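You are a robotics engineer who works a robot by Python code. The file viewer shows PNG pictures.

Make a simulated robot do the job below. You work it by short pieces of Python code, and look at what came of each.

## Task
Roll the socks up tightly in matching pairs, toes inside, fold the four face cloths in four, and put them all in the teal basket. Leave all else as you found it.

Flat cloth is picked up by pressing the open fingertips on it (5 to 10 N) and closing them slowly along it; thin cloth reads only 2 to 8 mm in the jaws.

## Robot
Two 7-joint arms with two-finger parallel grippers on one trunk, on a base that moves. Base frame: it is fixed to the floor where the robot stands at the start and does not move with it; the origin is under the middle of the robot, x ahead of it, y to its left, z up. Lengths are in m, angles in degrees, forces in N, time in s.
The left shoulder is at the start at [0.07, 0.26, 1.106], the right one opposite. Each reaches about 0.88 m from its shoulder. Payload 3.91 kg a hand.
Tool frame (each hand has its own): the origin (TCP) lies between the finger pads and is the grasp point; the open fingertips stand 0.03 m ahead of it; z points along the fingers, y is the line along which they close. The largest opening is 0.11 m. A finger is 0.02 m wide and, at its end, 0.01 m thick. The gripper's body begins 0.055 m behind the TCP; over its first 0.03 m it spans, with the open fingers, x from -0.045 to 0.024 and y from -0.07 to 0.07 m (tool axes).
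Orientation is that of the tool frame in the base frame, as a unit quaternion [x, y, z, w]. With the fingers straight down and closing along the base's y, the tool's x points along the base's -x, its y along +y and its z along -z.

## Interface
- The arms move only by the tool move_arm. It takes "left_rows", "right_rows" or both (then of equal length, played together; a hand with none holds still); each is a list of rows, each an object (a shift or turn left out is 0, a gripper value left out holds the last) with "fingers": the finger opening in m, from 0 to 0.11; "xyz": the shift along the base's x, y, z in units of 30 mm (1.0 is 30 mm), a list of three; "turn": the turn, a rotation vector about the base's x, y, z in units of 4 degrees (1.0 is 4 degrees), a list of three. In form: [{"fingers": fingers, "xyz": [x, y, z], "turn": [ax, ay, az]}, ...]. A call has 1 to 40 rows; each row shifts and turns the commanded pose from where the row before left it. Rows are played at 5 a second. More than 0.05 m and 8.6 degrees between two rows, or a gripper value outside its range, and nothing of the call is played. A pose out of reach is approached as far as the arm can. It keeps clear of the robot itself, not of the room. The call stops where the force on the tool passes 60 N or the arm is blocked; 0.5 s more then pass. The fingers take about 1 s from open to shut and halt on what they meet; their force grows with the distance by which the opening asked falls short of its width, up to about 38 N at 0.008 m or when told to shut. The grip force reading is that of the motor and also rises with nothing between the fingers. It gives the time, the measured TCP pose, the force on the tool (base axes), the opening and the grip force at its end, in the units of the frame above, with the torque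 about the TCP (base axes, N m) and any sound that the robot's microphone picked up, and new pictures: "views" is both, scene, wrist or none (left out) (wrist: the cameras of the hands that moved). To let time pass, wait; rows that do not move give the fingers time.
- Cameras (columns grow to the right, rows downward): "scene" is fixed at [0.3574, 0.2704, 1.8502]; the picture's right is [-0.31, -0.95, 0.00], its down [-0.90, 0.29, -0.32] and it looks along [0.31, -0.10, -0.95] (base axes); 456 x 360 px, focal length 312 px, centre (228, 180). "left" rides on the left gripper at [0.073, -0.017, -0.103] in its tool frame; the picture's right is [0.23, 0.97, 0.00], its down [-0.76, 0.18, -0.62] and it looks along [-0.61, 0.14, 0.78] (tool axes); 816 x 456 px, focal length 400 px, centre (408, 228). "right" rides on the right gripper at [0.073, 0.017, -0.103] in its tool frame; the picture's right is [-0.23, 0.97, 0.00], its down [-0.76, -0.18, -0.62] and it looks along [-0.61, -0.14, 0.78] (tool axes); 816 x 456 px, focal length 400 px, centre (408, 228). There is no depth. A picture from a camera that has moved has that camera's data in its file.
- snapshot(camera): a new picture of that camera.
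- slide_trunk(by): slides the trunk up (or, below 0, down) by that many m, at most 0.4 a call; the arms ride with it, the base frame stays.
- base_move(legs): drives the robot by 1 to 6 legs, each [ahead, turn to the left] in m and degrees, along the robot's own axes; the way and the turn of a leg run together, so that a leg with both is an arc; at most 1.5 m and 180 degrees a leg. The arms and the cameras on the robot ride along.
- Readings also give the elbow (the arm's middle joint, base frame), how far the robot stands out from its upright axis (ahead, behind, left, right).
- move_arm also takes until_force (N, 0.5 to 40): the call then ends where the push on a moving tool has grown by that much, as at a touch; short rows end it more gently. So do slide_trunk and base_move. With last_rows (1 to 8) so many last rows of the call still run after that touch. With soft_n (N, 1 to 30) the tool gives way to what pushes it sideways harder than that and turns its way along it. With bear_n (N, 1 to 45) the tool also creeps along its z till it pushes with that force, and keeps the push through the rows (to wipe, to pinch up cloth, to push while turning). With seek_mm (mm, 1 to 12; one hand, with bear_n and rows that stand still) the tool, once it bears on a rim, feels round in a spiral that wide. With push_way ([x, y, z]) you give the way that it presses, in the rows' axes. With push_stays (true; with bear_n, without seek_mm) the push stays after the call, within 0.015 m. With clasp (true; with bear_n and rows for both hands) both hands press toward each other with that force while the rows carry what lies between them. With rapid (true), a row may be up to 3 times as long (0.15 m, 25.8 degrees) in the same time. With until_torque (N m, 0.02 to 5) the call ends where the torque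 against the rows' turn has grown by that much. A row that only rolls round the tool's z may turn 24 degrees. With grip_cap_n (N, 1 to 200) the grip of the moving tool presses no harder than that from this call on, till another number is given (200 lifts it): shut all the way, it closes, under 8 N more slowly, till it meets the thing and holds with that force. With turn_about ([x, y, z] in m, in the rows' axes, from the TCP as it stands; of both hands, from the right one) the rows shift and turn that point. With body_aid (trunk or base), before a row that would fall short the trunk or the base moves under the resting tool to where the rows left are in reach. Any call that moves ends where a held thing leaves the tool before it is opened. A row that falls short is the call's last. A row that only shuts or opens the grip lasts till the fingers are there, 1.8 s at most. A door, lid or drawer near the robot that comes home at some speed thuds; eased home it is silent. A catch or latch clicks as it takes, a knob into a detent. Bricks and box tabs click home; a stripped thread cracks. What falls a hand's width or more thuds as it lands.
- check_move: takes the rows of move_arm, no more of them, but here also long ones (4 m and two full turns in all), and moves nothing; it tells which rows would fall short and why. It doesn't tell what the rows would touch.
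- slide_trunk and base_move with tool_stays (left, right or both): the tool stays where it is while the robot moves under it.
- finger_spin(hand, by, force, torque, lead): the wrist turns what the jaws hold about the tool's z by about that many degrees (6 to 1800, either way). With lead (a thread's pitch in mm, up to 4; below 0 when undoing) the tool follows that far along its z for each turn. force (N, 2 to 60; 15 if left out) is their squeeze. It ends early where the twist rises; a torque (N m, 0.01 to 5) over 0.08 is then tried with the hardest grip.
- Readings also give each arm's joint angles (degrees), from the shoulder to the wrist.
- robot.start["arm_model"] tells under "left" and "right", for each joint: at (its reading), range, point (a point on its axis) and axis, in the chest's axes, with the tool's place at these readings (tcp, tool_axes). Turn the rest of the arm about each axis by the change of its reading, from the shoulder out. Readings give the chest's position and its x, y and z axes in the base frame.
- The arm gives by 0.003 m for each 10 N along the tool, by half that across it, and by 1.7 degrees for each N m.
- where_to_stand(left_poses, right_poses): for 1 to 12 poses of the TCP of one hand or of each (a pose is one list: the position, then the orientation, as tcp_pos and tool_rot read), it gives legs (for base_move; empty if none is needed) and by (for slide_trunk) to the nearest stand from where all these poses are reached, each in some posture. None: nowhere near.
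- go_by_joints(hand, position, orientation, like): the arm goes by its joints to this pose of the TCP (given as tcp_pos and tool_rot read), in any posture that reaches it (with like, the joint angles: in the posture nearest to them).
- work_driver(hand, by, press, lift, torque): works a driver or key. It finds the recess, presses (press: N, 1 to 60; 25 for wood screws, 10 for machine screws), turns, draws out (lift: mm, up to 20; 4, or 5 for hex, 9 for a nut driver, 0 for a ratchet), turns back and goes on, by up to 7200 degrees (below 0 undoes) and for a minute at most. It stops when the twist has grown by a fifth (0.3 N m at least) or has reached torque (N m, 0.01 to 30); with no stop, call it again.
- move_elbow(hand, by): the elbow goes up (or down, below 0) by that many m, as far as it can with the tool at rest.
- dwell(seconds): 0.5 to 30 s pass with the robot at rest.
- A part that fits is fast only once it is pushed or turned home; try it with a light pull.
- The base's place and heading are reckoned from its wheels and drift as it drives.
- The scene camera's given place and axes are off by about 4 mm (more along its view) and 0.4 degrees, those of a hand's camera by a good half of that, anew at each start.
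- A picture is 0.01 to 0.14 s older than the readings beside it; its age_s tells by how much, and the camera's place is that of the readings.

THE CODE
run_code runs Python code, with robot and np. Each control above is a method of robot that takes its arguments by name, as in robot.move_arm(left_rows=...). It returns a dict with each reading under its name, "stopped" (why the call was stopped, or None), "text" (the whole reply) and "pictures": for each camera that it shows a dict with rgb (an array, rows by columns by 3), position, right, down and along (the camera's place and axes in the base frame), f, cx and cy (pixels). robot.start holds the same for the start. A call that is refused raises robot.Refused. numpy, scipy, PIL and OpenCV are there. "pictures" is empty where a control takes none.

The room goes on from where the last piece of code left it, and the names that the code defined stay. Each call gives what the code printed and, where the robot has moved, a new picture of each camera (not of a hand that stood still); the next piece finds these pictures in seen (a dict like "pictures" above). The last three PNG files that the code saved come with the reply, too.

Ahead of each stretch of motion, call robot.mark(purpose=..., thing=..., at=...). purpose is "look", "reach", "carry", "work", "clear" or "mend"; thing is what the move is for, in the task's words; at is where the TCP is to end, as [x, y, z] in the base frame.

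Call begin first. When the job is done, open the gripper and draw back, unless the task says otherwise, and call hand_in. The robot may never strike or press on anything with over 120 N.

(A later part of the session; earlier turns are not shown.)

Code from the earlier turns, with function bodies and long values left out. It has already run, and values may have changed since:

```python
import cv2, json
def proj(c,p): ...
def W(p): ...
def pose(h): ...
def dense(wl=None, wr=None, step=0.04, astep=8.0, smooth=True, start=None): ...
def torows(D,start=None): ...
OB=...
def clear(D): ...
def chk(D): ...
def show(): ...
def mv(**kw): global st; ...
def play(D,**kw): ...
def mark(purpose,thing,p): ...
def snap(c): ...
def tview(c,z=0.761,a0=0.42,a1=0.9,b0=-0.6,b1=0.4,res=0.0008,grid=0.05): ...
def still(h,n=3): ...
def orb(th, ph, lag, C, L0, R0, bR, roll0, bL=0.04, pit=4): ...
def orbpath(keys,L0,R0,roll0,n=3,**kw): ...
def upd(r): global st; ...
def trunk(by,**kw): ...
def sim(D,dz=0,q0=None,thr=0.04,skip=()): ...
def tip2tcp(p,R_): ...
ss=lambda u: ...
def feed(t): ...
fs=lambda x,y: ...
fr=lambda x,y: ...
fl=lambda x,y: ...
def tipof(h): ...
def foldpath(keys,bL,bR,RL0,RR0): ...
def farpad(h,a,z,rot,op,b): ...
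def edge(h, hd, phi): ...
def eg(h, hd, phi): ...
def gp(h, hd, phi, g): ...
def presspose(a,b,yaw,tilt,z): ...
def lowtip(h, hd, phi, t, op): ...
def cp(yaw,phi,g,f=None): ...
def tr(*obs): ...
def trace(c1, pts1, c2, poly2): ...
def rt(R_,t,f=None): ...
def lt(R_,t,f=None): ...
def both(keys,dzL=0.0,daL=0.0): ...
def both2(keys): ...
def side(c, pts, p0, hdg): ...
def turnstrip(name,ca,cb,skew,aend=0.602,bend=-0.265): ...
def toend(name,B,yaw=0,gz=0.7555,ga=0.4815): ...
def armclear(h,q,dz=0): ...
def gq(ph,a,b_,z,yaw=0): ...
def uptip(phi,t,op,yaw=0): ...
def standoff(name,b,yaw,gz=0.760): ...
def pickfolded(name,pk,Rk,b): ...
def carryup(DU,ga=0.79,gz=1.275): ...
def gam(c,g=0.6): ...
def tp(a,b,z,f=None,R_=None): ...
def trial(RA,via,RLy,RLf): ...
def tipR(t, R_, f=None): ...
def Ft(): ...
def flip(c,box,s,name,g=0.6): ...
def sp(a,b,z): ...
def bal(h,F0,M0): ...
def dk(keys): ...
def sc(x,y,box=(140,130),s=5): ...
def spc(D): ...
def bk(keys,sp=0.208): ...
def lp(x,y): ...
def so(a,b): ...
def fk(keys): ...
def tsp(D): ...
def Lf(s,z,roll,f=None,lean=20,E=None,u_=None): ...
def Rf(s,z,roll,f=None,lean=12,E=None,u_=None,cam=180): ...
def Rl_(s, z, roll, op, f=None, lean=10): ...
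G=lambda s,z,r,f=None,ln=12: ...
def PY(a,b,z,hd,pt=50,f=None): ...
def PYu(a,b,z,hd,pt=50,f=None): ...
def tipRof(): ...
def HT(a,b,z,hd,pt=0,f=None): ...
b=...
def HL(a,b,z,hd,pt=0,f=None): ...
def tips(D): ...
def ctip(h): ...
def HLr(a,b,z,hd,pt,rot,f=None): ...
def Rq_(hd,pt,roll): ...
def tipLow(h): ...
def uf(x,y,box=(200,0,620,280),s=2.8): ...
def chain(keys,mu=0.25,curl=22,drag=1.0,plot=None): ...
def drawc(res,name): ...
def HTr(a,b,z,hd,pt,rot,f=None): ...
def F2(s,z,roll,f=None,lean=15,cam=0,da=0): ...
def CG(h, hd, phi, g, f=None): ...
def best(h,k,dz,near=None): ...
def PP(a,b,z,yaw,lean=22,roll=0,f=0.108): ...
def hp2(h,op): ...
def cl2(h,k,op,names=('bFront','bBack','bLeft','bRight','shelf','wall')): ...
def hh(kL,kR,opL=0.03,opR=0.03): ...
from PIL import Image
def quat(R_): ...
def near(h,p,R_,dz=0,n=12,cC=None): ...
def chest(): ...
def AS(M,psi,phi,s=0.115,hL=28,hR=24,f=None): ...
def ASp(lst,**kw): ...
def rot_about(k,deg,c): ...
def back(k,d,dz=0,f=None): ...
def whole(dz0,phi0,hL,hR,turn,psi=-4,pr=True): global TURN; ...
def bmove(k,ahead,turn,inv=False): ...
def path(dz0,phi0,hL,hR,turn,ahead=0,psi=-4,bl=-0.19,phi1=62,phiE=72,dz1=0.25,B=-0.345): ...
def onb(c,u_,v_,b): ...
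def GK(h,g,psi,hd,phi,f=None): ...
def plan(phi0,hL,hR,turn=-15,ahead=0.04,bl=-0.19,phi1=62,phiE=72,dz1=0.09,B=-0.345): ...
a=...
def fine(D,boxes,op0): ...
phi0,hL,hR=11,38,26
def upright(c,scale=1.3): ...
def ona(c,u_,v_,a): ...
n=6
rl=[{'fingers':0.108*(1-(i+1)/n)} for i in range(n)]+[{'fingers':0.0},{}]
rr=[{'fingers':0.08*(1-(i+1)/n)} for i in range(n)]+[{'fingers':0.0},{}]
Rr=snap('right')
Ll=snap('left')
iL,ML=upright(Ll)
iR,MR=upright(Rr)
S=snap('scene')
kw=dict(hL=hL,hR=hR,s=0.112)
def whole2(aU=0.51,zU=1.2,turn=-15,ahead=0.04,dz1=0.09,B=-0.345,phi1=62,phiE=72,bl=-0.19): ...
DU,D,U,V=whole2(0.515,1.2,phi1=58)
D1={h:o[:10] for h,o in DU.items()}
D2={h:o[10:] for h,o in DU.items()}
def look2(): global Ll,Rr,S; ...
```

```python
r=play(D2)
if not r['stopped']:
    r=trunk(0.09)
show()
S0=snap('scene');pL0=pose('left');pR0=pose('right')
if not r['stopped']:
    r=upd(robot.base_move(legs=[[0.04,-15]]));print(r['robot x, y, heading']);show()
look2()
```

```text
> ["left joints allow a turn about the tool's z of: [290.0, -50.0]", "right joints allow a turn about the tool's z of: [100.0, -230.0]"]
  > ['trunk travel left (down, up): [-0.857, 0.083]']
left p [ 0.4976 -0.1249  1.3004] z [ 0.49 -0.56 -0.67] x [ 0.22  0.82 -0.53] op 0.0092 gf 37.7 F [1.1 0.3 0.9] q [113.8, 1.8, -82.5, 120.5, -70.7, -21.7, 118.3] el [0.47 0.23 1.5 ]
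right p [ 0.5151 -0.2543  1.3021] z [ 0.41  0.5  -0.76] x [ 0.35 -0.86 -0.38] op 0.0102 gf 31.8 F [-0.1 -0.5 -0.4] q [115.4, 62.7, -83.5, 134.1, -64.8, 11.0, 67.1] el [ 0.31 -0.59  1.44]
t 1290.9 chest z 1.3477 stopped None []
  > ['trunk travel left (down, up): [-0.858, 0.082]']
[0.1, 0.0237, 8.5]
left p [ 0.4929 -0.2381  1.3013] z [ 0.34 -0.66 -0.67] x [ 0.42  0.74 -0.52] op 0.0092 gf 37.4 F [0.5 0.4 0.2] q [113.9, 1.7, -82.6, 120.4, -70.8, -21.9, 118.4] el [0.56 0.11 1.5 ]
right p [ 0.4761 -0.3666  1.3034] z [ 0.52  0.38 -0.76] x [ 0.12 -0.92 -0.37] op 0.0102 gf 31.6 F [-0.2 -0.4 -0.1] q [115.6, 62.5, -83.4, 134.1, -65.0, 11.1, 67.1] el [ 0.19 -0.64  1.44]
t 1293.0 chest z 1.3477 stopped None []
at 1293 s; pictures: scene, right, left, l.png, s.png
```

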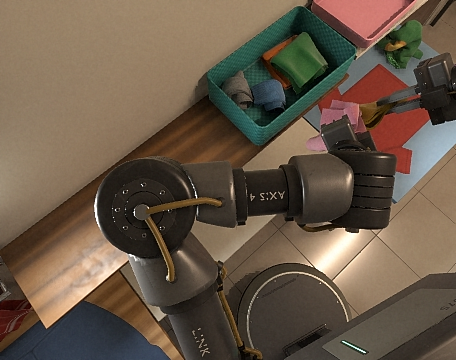

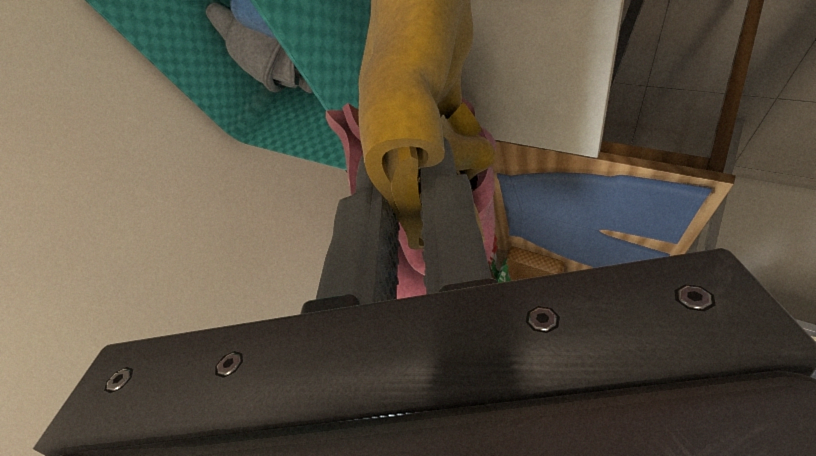

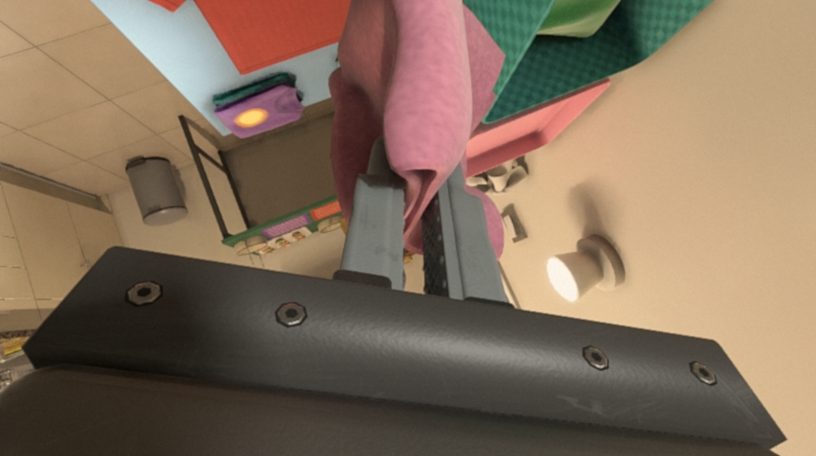

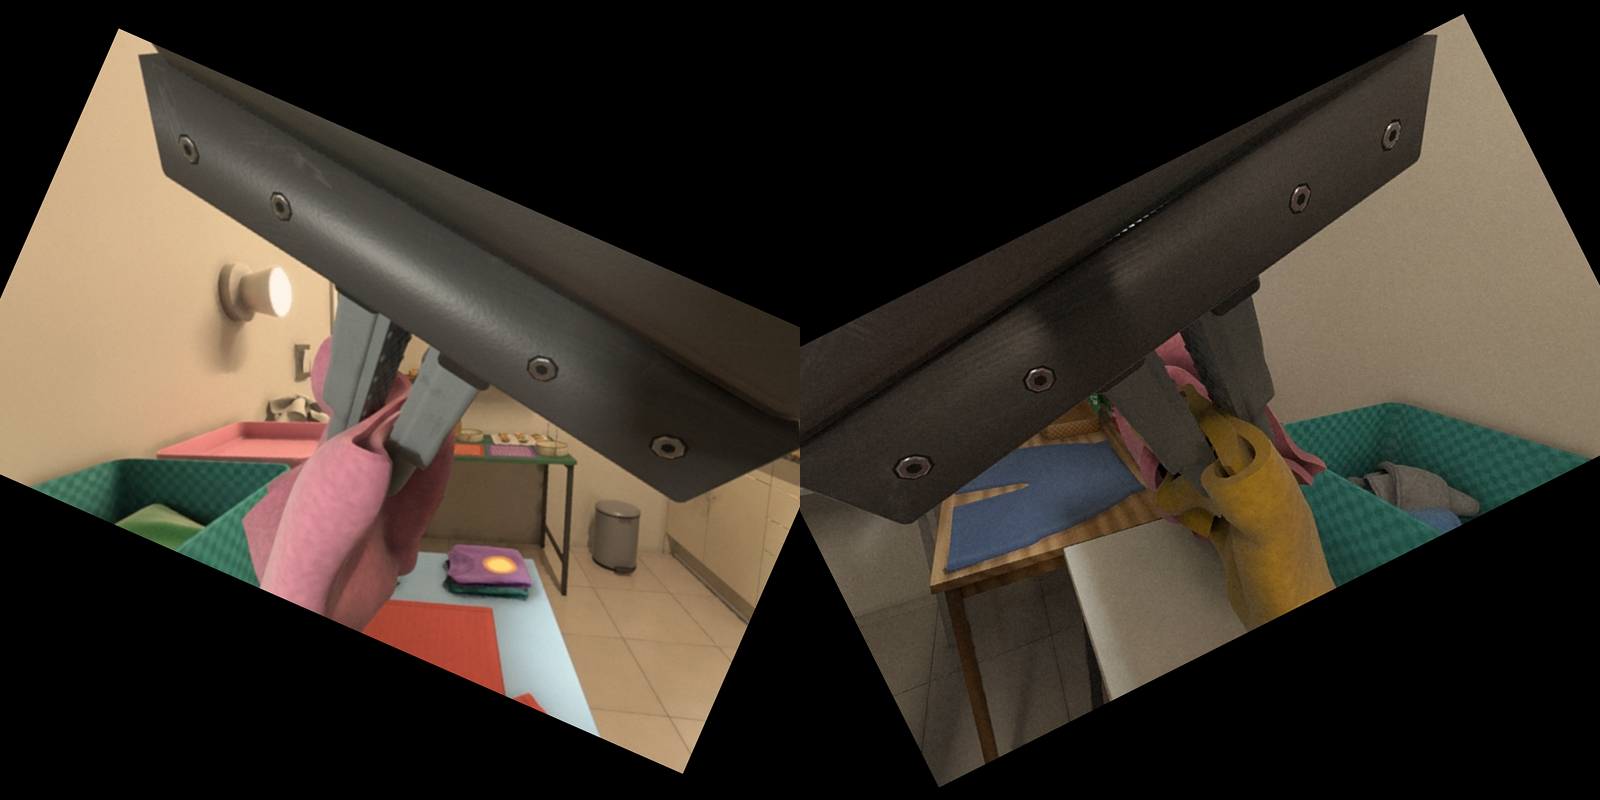

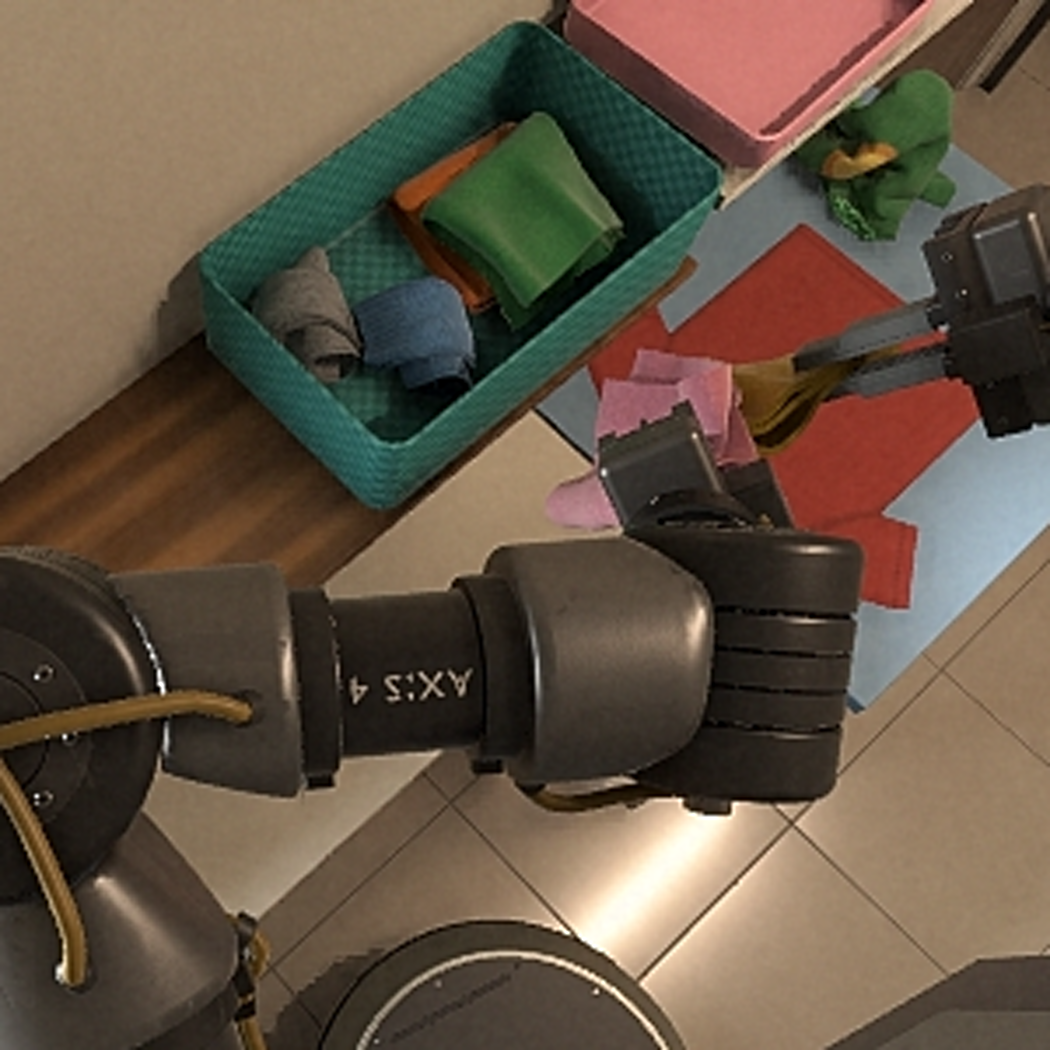

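```python
def overlay(c,polys,col=(255,255,0)):
    im=c['rgb'].copy()
    for P in polys:
        P=np.array(P,float);pts=[]
        for i in range(len(P)-1):
            for t in np.linspace(0,1,30):
                q=W(P[i]*(1-t)+P[i+1]*t)
                if (q-c['position'])@c['along']>0.03:
                    u_,v_=proj(c,q)
                    if abs(u_)<3000 and abs(v_)<3000:cv2.circle(im,(int(round(u_)),int(round(v_))),1,col,-1)
    return im
rim=[(0.645,-0.178,1.2),(0.846,-0.178,1.2),(0.846,-0.52,1.2),(0.645,-0.52,1.2),(0.645,-0.178,1.2)]
tab=[(0.504,-0.535,0.761),(0.504,0.345,0.761),(0.846,0.345,0.761)]
Image.fromarray(np.vstack([overlay(Ll,[rim,tab]),overlay(Rr,[rim,tab])])).save('l.png')
B=-0.345
V=ASp([((0.56,-0.33,1.345),-3,60),((0.64,B,1.355),0,62),((0.745,B,1.345),0,64),((0.77,B,1.30),0,66),((0.765,B,1.26),0,68),((0.74,B,1.22),0,70),((0.712,B,1.19),0,72),((0.712,B,1.30),0,72)],**kw)
DV=dense(V[0],V[1],step=0.025,astep=6);chk(DV);sim(DV)
for kL,kR in zip(*V):print(cl2('left',kL,0.012,('bFront','bLeft','wall')),cl2('right',kR,0.012,('bFront','bRight','wall')))
```

```text
rows 24 clear {('left', 'bFront'): (0.02, 18), ('left', 'bLeft'): (0.027, 18)} | every row is in reach
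left q [107.   2. -86.  67. -61.   3.  80.] el [0.58 0.11 1.46] err 0.0 margin 14 {'wall': (0.032, 14), 'bFront': (0.02, 18), 'bLeft': (0.027, 18)}
right q [ 114.   22. -103.   47.  -78.   41.   14.] el [ 0.39 -0.48  1.49] err 0.0 margin 6 {'wall': (0.037, 14), 'bFront': (0.032, 18)}
{'bFront': 0.148, 'bLeft': 0.175, 'wall': 0.241} {'bFront': 0.151, 'bRight': 0.197, 'wall': 0.259}
{'bFront': 0.132, 'bLeft': 0.17, 'wall': 0.164} {'bFront': 0.132, 'bRight': 0.172, 'wall': 0.17}
{'bFront': 0.151, 'bLeft': 0.157, 'wall': 0.057} {'bFront': 0.151, 'bRight': 0.165, 'wall': 0.062}
{'bFront': 0.116, 'bLeft': 0.116, 'wall': 0.029} {'bFront': 0.125, 'bRight': 0.134, 'wall': 0.034}
{'bFront': 0.08, 'bLeft': 0.078, 'wall': 0.032} {'bFront': 0.088, 'bRight': 0.101, 'wall': 0.037}
{'bFront': 0.036, 'bLeft': 0.041, 'wall': 0.055} {'bFront': 0.046, 'bRight': 0.062, 'wall': 0.059}
{'bFront': 0.011, 'bLeft': 0.016, 'wall': 0.081} {'bFront': 0.023, 'bRight': 0.034, 'wall': 0.084}
{'bFront': 0.094, 'bLeft': 0.12, 'wall': 0.081} {'bFront': 0.095, 'bRight': 0.135, 'wall': 0.084}
at 1293 s; pictures: scene, l.png
```

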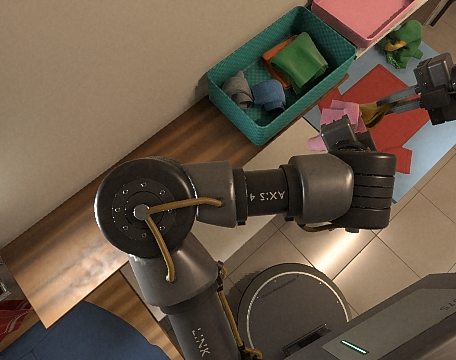

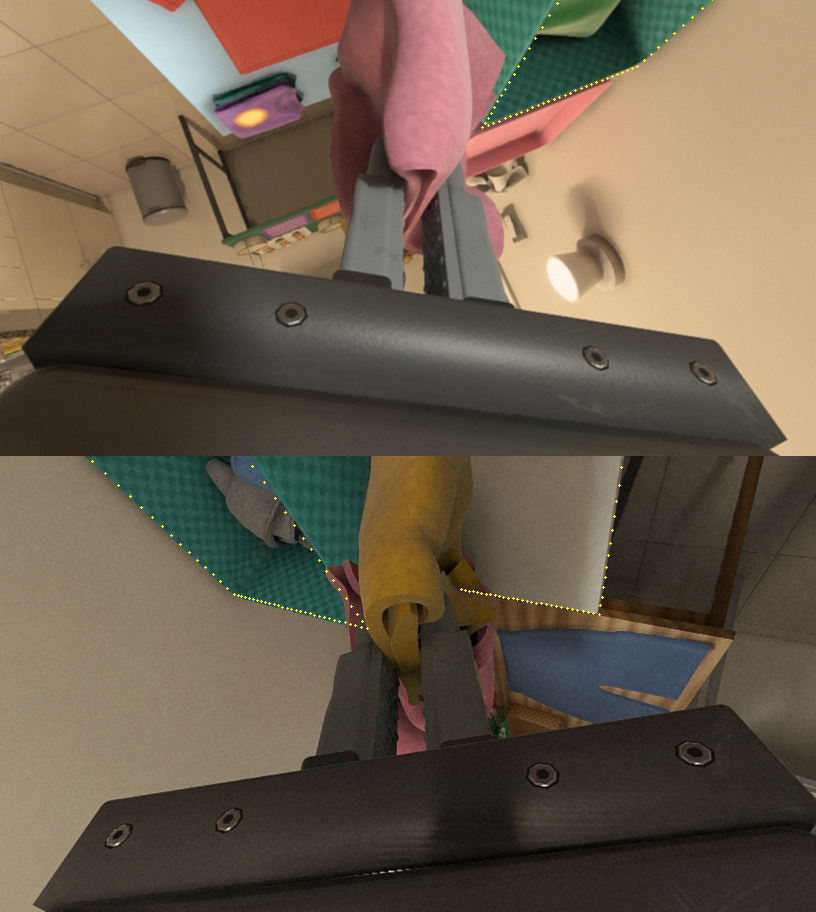

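```python
B=-0.337
V=ASp([((0.55,-0.325,1.35),-3,60),((0.63,B,1.362),0,62),((0.735,B,1.352),0,63),((0.768,B,1.305),0,64)],**kw)
DV=dense(V[0],V[1],step=0.025,astep=6);chk(DV);sim(DV)
play(DV);show();look2()
```

```text
rows 14 clear {} | every row is in reach
left q [108.   2. -90.  60. -55.   3.  70.] el [0.58 0.11 1.46] err 0.0 margin 13 {'wall': (0.034, 13)}
right q [ 113.   17. -109.   39.  -65.   45.   15.] el [ 0.41 -0.45  1.48] err 0.0 margin 13 {'wall': (0.039, 13)}
  > ["left joints allow a turn about the tool's z of: [280.0, -160.0]", "right joints allow a turn about the tool's z of: [170.0, -230.0]"]
left p [ 0.7603 -0.2715  1.3181] z [ 0.34 -0.61 -0.71] x [ 0.27  0.79 -0.55] op 0.0092 gf 36.7 F [0.9 0.7 0.4] q [107.2, 1.6, -88.9, 60.1, -56.4, 1.9, 69.6] el [0.58 0.1  1.46]
right p [ 0.761  -0.4022  1.3201] z [ 0.4   0.44 -0.81] x [ 0.19 -0.9  -0.4 ] op 0.0102 gf 31.1 F [-0.5 -0.6  0.1] q [112.6, 16.6, -109.1, 38.0, -65.8, 45.2, 14.9] el [ 0.41 -0.45  1.48]
t 1297.2 chest z 1.3478 stopped None []
at 1298 s; pictures: scene, right, left, l.png, s.png
```

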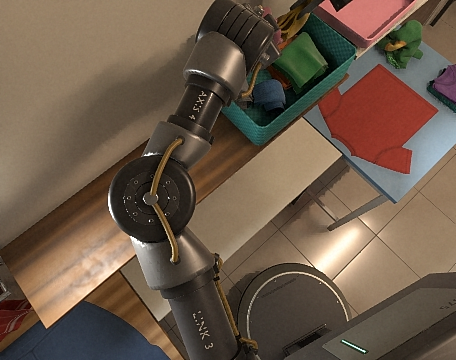

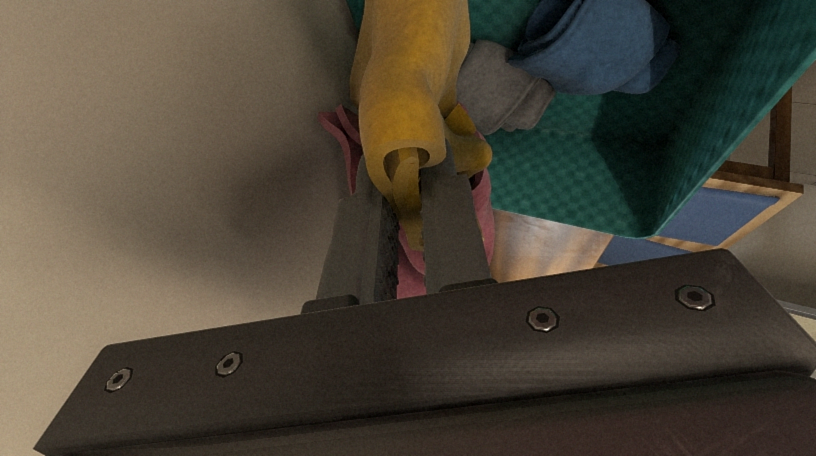

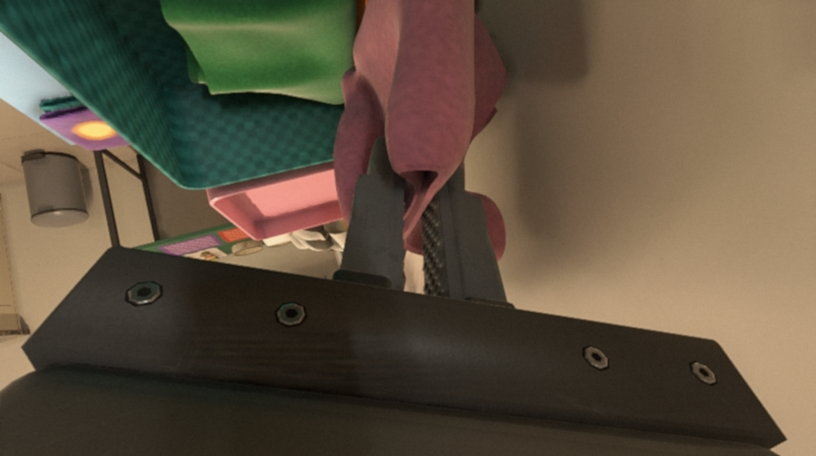

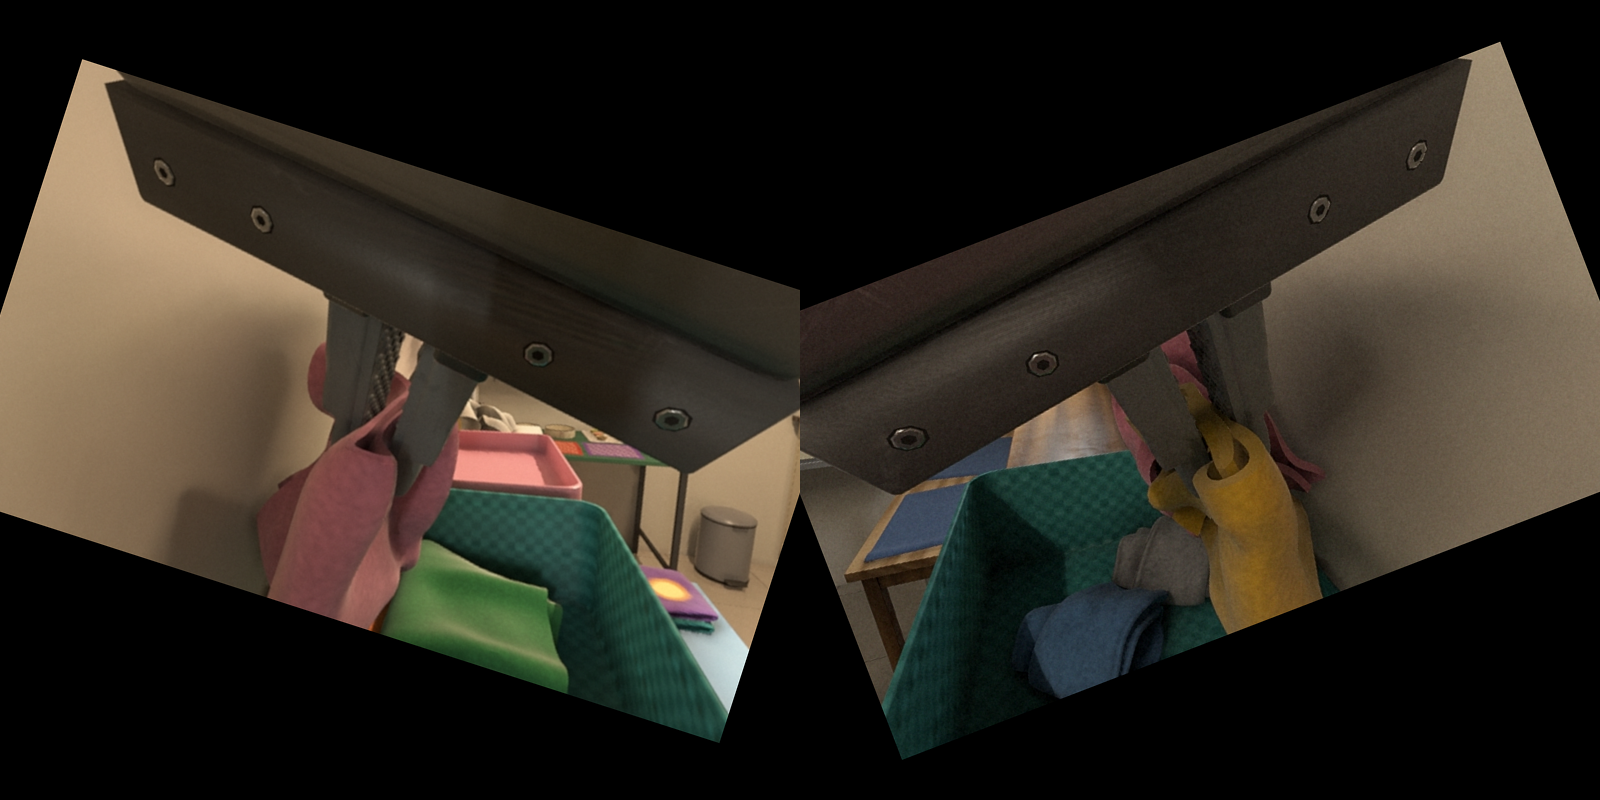

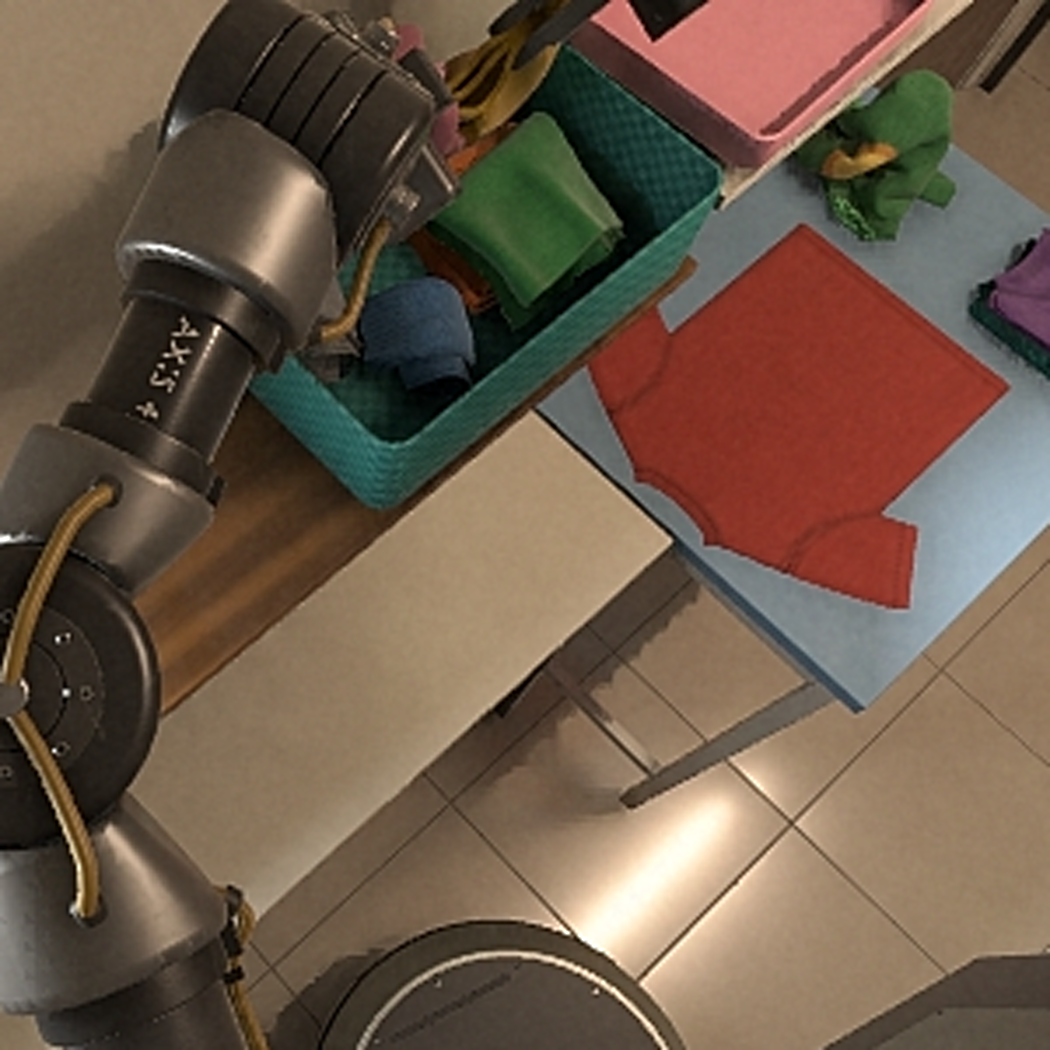

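```python
a=gam(Ll['rgb'][0:280,300:560],0.7) if 'gam' in globals() else None
b=gam(Rr['rgb'][0:280,290:550],0.6)
Image.fromarray(cv2.resize(np.hstack([a,b]),None,fx=3,fy=3,interpolation=cv2.INTER_CUBIC)).save('l.png')
print(tr((Ll,497,111),(Rr,320,115)),tr((Ll,497,111),(Rr,340,106)))
for uv in((505,72),(497,111),(475,0),(365,0),(345,75)):print(uv,[onb(Ll,*uv,b).tolist() for b in(-0.26,-0.335,-0.37)])
for uv in((365,0),(352,85),(468,0),(490,165)):print(uv,[onb(Rr,*uv,b).tolist() for b in(-0.43,-0.39,-0.35)])
```

```text
Traceback (most recent call last):
  File "code554", line 1, in <module>
    a=gam(Ll['rgb'][0:280,300:560],0.7) if 'gam' in globals() else None
      ~~~^^^^^^^^^^^^^^^^^^^^^^^^^^^^^^
  File "code285", line 3, in gam
    c=dict(c);c['rgb']=(255*(c['rgb']/255.)**g).astype(np.uint8);return c
ValueError: dictionary update sequence element #0 has length 260; 2 is required
at 1298 s; pictures: none, as the robot has not moved
```

```python
a=gam(Ll,0.7)['rgb'][0:280,300:560];b=gam(Rr,0.6)['rgb'][0:280,290:550]
Image.fromarray(cv2.resize(np.hstack([a,b]),None,fx=3,fy=3,interpolation=cv2.INTER_CUBIC)).save('l.png')
print(tr((Ll,497,111),(Rr,320,115)),tr((Ll,497,111),(Rr,340,106)))
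for uv in((505,72),(497,111),(475,0),(365,0),(345,75)):print(uv,[onb(Ll,*uv,b).tolist() for b in(-0.26,-0.335,-0.37)])
for uv in((365,0),(352,85),(468,0),(490,165)):print(uv,[onb(Rr,*uv,b).tolist() for b in(-0.43,-0.39,-0.35)])
```

```text
(array([ 0.8501, -0.3519,  1.2566]), [0.0015, 0.0015]) (array([ 0.8452, -0.3509,  1.2527]), [0.0075, 0.0075])
(505, 72) [[0.8034, -0.26, 1.2843], [0.854, -0.335, 1.2437], [0.8776, -0.37, 1.2247]]
(497, 111) [[0.7956, -0.26, 1.297], [0.8409, -0.335, 1.265], [0.862, -0.37, 1.25]]
(475, 0) [[0.8027, -0.26, 1.2564], [0.8527, -0.335, 1.1966], [0.8761, -0.37, 1.1687]]
(365, 0) [[0.7656, -0.26, 1.2507], [0.7902, -0.335, 1.187], [0.8017, -0.37, 1.1573]]
(345, 75) [[0.752, -0.26, 1.2753], [0.7674, -0.335, 1.2284], [0.7745, -0.37, 1.2066]]
(365, 0) [[0.7912, -0.43, 1.2623], [0.8262, -0.39, 1.212], [0.8611, -0.35, 1.1617]]
(352, 85) [[0.7806, -0.43, 1.2974], [0.8106, -0.39, 1.2639], [0.8405, -0.35, 1.2304]]
(468, 0) [[0.7567, -0.43, 1.2598], [0.7752, -0.39, 1.2084], [0.7937, -0.35, 1.1569]]
(490, 165) [[0.7345, -0.43, 1.3155], [0.7424, -0.39, 1.2907], [0.7503, -0.35, 1.2659]]
at 1298 s; pictures: l.png
```

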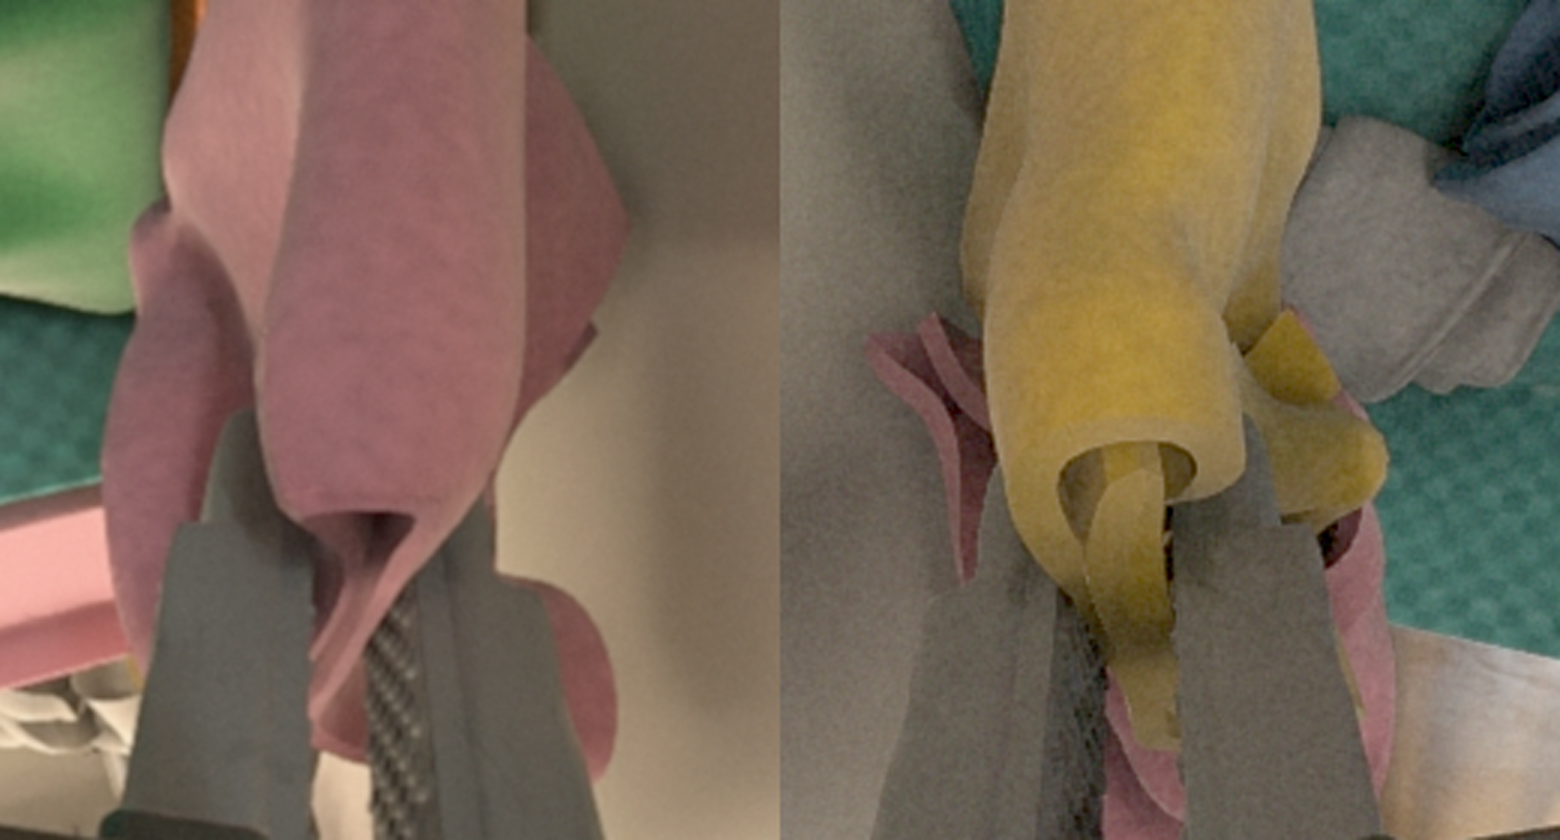

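```python
for a_ in(0.705,0.715):
  for phi in(40,48,56,64,72):
    for z in np.arange(1.17,1.26,0.005):
        kL,kR=AS((a_,B,z),0,phi,**kw)
        c=list(cl2('left',kL,0.045,('bFront','bLeft')).values())+list(cl2('right',kR,0.045,('bFront','bRight')).values())
        if min(c)>=0.008:print(a_,phi,round(z,3),c);break
```

```text
0.705 40 1.225 [0.009, 0.03, 0.016, 0.038]
0.705 48 1.215 [0.01, 0.028, 0.012, 0.036]
0.705 56 1.205 [0.01, 0.025, 0.01, 0.035]
0.705 64 1.195 [0.009, 0.022, 0.009, 0.033]
0.705 72 1.19 [0.011, 0.022, 0.011, 0.034]
0.715 40 1.235 [0.008, 0.033, 0.02, 0.047]
0.715 48 1.225 [0.01, 0.035, 0.023, 0.046]
0.715 56 1.21 [0.009, 0.029, 0.021, 0.04]
0.715 64 1.2 [0.01, 0.025, 0.02, 0.038]
0.715 72 1.19 [0.009, 0.022, 0.021, 0.034]
at 1298 s; pictures: none, as the robot has not moved
```

```python
V=ASp([((0.749,B,1.29),0,61),((0.743,B,1.262),0,57),((0.728,B,1.234),0,56),((0.713,B,1.214),0,56),((0.705,B,1.205),0,57)],**kw)
DV=dense(V[0],V[1],step=0.014,astep=4);chk(DV);sim(DV)
print(fine(DV,{n:OB[n] for n in('bFront','bLeft','bRight','wall')},{'left':0.012,'right':0.012}))
r=play(DV);show();look2()
```

```text
rows 9 clear {('left', 'bFront'): (0.013, 7), ('left', 'bLeft'): (0.025, 8), ('right', 'bFront'): (0.026, 7)} | every row is in reach
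left q [ 98.   6. -92.  86. -50. -22.  78.] el [0.6  0.13 1.4 ] err 0.0 margin 26 {'bFront': (0.013, 7), 'bLeft': (0.025, 8)}
right q [ 97.  40. -88.  82. -57.  13.  25.] el [ 0.34 -0.58  1.39] err 0.0 margin 17 {'bFront': (0.026, 7), 'bRight': (0.036, 8)}
{('left', 'bFront'): (0.01, 8), ('left', 'bLeft'): (0.025, 8), ('right', 'bFront'): (0.023, 8), ('right', 'bRight'): (0.036, 8)}
  > ["left joints allow a turn about the tool's z of: [280.0, -130.0]", "right joints allow a turn about the tool's z of: [160.0, -220.0]"]
left p [ 0.6993 -0.2687  1.2163] z [ 0.43 -0.62 -0.66] x [ 0.34  0.79 -0.52] op 0.0092 gf 37.5 F [1.  0.1 0.8] q [98.9, 6.5, -93.5, 86.1, -49.2, -21.3, 78.2] el [0.6  0.13 1.4 ]
right p [ 0.6966 -0.3999  1.2185] z [ 0.49  0.44 -0.75] x [ 0.24 -0.9  -0.37] op 0.0102 gf 31.6 F [ 0.  -0.7  0.5] q [98.7, 40.5, -90.6, 82.4, -55.0, 14.4, 26.4] el [ 0.34 -0.58  1.39]
t 1300.7 chest z 1.3471 stopped None []
at 1301 s; pictures: scene, right, left, l.png, s.png
```

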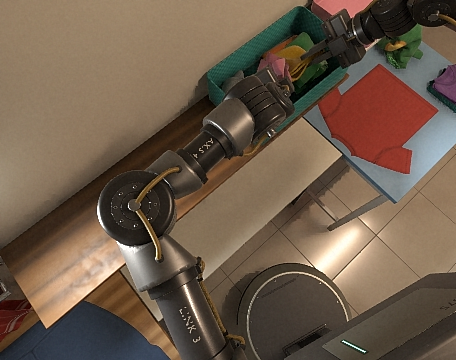

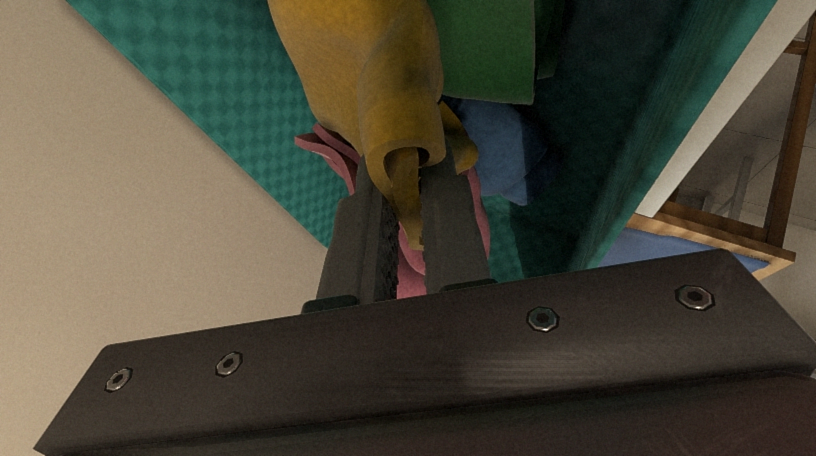

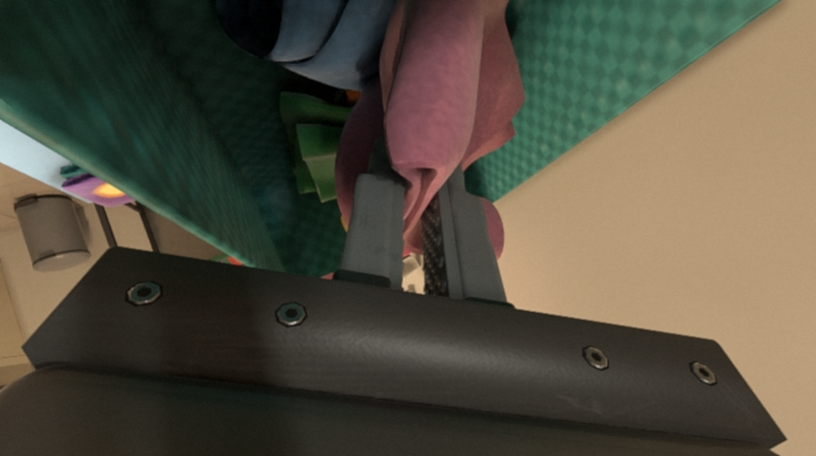

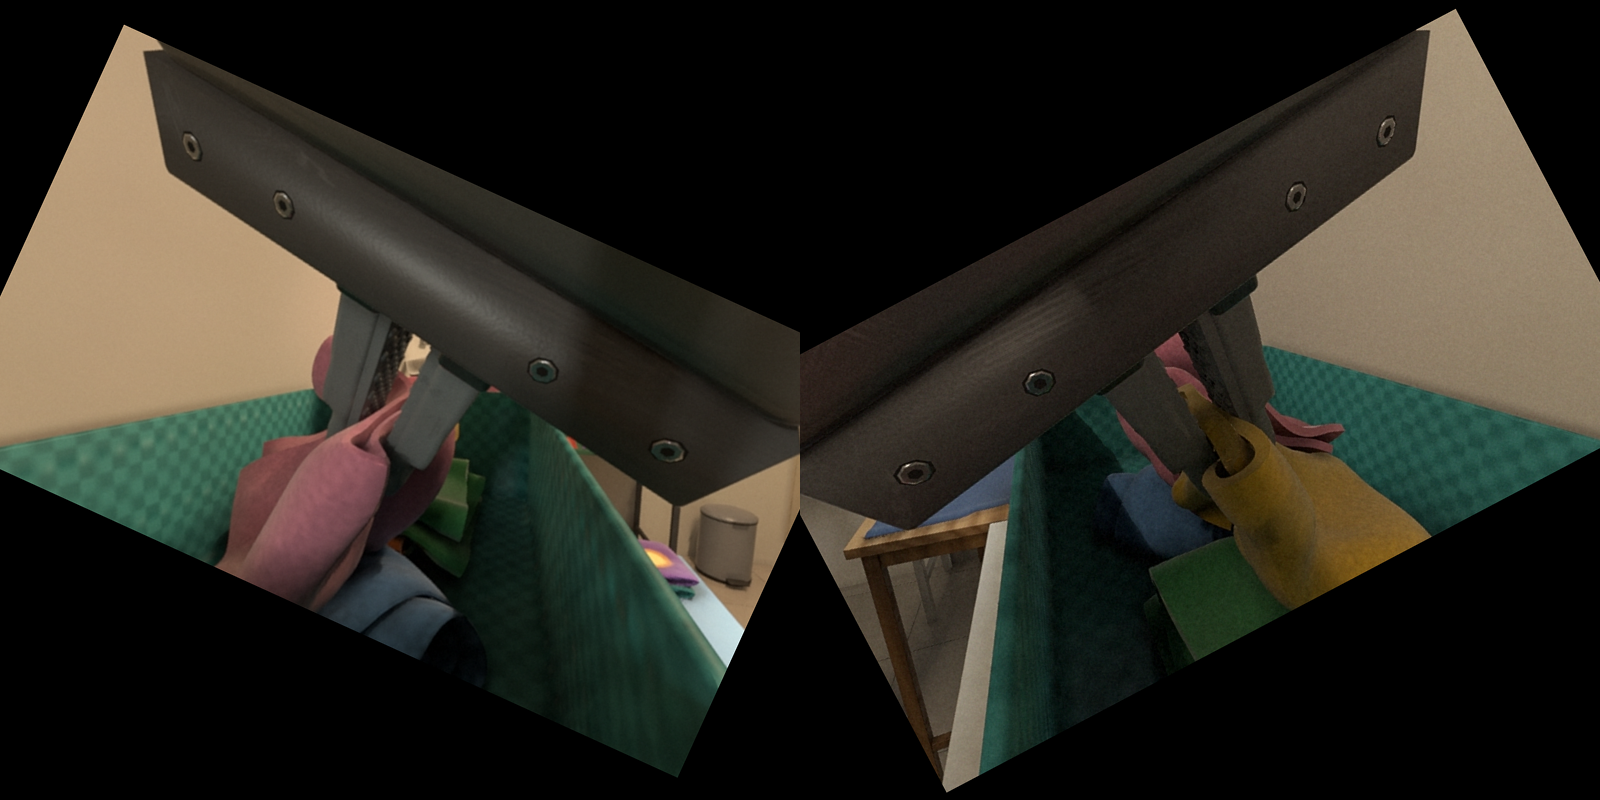

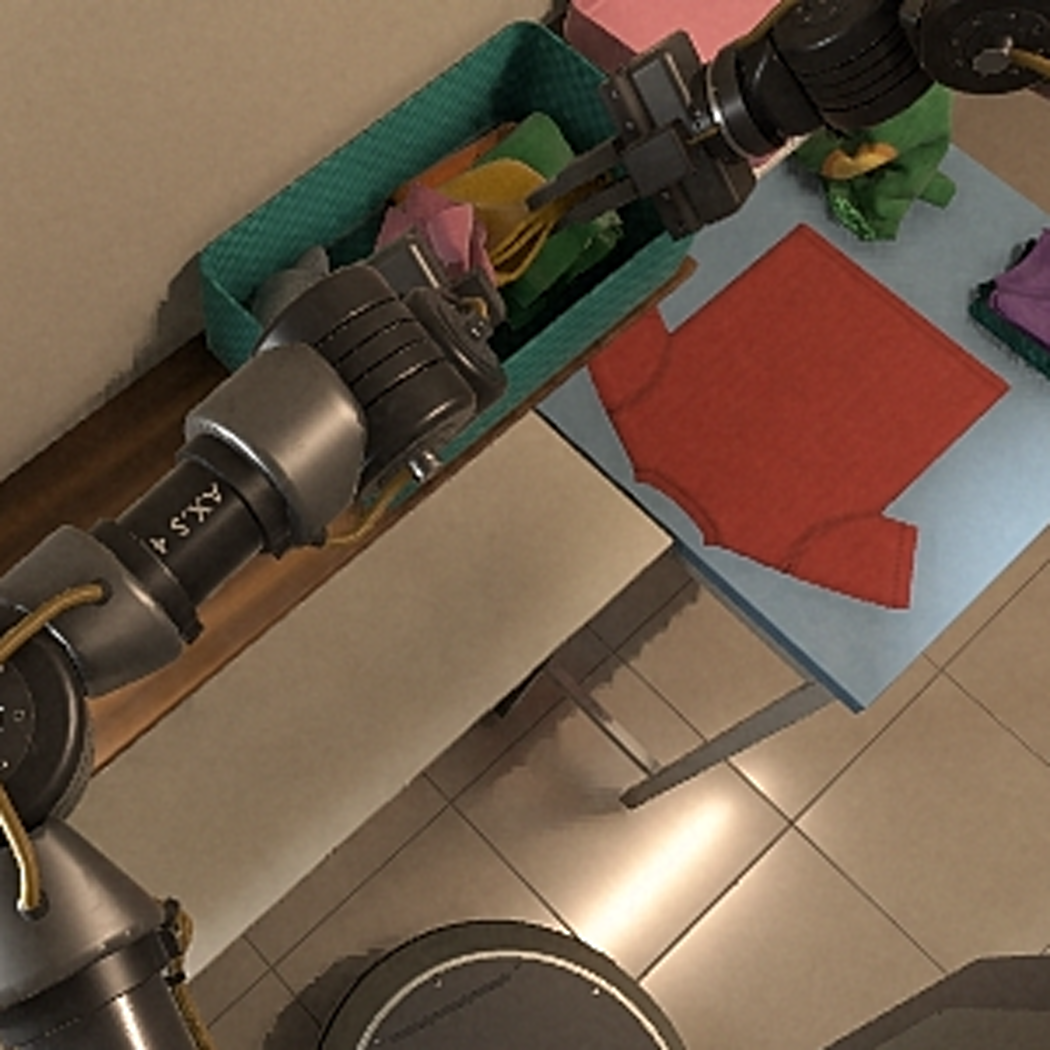

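```python
print(tr((Ll,514,135),(Rr,297,140)))
kL=pose('left')+(None,);kR=pose('right')+(None,)
def out(k,d,up,f): return (k[0]-d*k[1][:,2]+[0,0,up],k[1],f)
wl=[out(kL,0.0,0,0.02),out(kL,0.002,0,0.034),out(kL,0.005,0,0.048),out(kL,0.02,0,0.055),out(kL,0.04,0.003,0.055),out(kL,0.06,0.012,0.055)]
wr=[out(kR,0.0,0,0.02),out(kR,0.002,0,0.034),out(kR,0.005,0,0.048),out(kR,0.02,0,0.055),out(kR,0.04,0.003,0.055),out(kR,0.06,0.012,0.055)]
DO={'left':wl,'right':wr}
print(fine(DO,{n:OB[n] for n in('bFront','bLeft','bRight','wall')},{'left':0.012,'right':0.012}));chk(DO);sim(DO)
for k in wl:print(cl2('left',k,k[2],('bFront','bLeft')),end=' ')
print()
for k in wr:print(cl2('right',k,k[2],('bFront','bRight')),end=' ')
```

```text
(array([ 0.7968, -0.3485,  1.1845]), [0.0013, 0.0013])
{('left', 'bFront'): (0.008, 3), ('left', 'bLeft'): (0.026, 0), ('right', 'bFront'): (0.006, 3), ('right', 'bRight'): (0.036, 0)}
rows 6 clear {('left', 'bFront'): (0.016, 0), ('left', 'bLeft'): (0.026, 0), ('right', 'bFront'): (0.027, 0)} | every row is in reach
left q [105.  11. -90.  97. -57. -20.  86.] el [0.6  0.17 1.44] err 0.0 margin 27 {'bFront': (0.016, 0), 'bLeft': (0.026, 0)}
right q [105.  45. -89.  85. -61.  19.  27.] el [ 0.31 -0.59  1.42] err 0.0 margin 23 {'bFront': (0.027, 0), 'bRight': (0.036, 0)}
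{'bFront': 0.009, 'bLeft': 0.026} {'bFront': 0.01, 'bLeft': 0.028} {'bFront': 0.01, 'bLeft': 0.03} {'bFront': 0.008, 'bLeft': 0.033} {'bFront': 0.014, 'bLeft': 0.045} {'bFront': 0.023, 'bLeft': 0.056} 
{'bFront': 0.022, 'bRight': 0.036} {'bFront': 0.016, 'bRight': 0.037} {'bFront': 0.009, 'bRight': 0.039} {'bFront': 0.006, 'bRight': 0.051} {'bFront': 0.014, 'bRight': 0.071} {'bFront': 0.027, 'bRight': 0.093}
at 1301 s; pictures: scene
```

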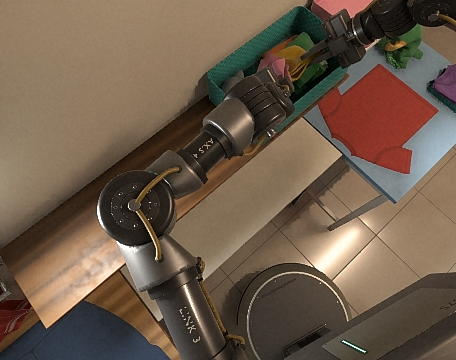

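```python
mark('clear','pink and yellow face cloths',wr[-1][0])
DO={'left':[(k[0],k[1],min(k[2],0.05)) for k in wl[:4]],'right':[(k[0],k[1],min(k[2],0.05)) for k in wr[:4]]}
play(DO);show();look2()
```

```text
> ["left joints allow a turn about the tool's z of: [280.0, -110.0]", "right joints allow a turn about the tool's z of: [150.0, -220.0]"]
left p [ 0.6908 -0.256   1.2297] z [ 0.43 -0.62 -0.66] x [ 0.34  0.79 -0.52] op 0.0503 gf 0.0 F [ 1.6 -0.1  0.8] q [100.3, 8.2, -92.3, 89.9, -51.6, -21.6, 80.6] el [0.6  0.14 1.41]
right p [ 0.6872 -0.4093  1.2336] z [ 0.49  0.44 -0.75] x [ 0.24 -0.9  -0.37] op 0.05 gf 0.0 F [-0.2 -0.   0. ] q [100.2, 42.1, -90.0, 83.4, -56.7, 15.6, 26.5] el [ 0.33 -0.58  1.4 ]
t 1307.2 chest z 1.3471 stopped None []
at 1308 s; pictures: scene, right, left, l.png, s.png
```

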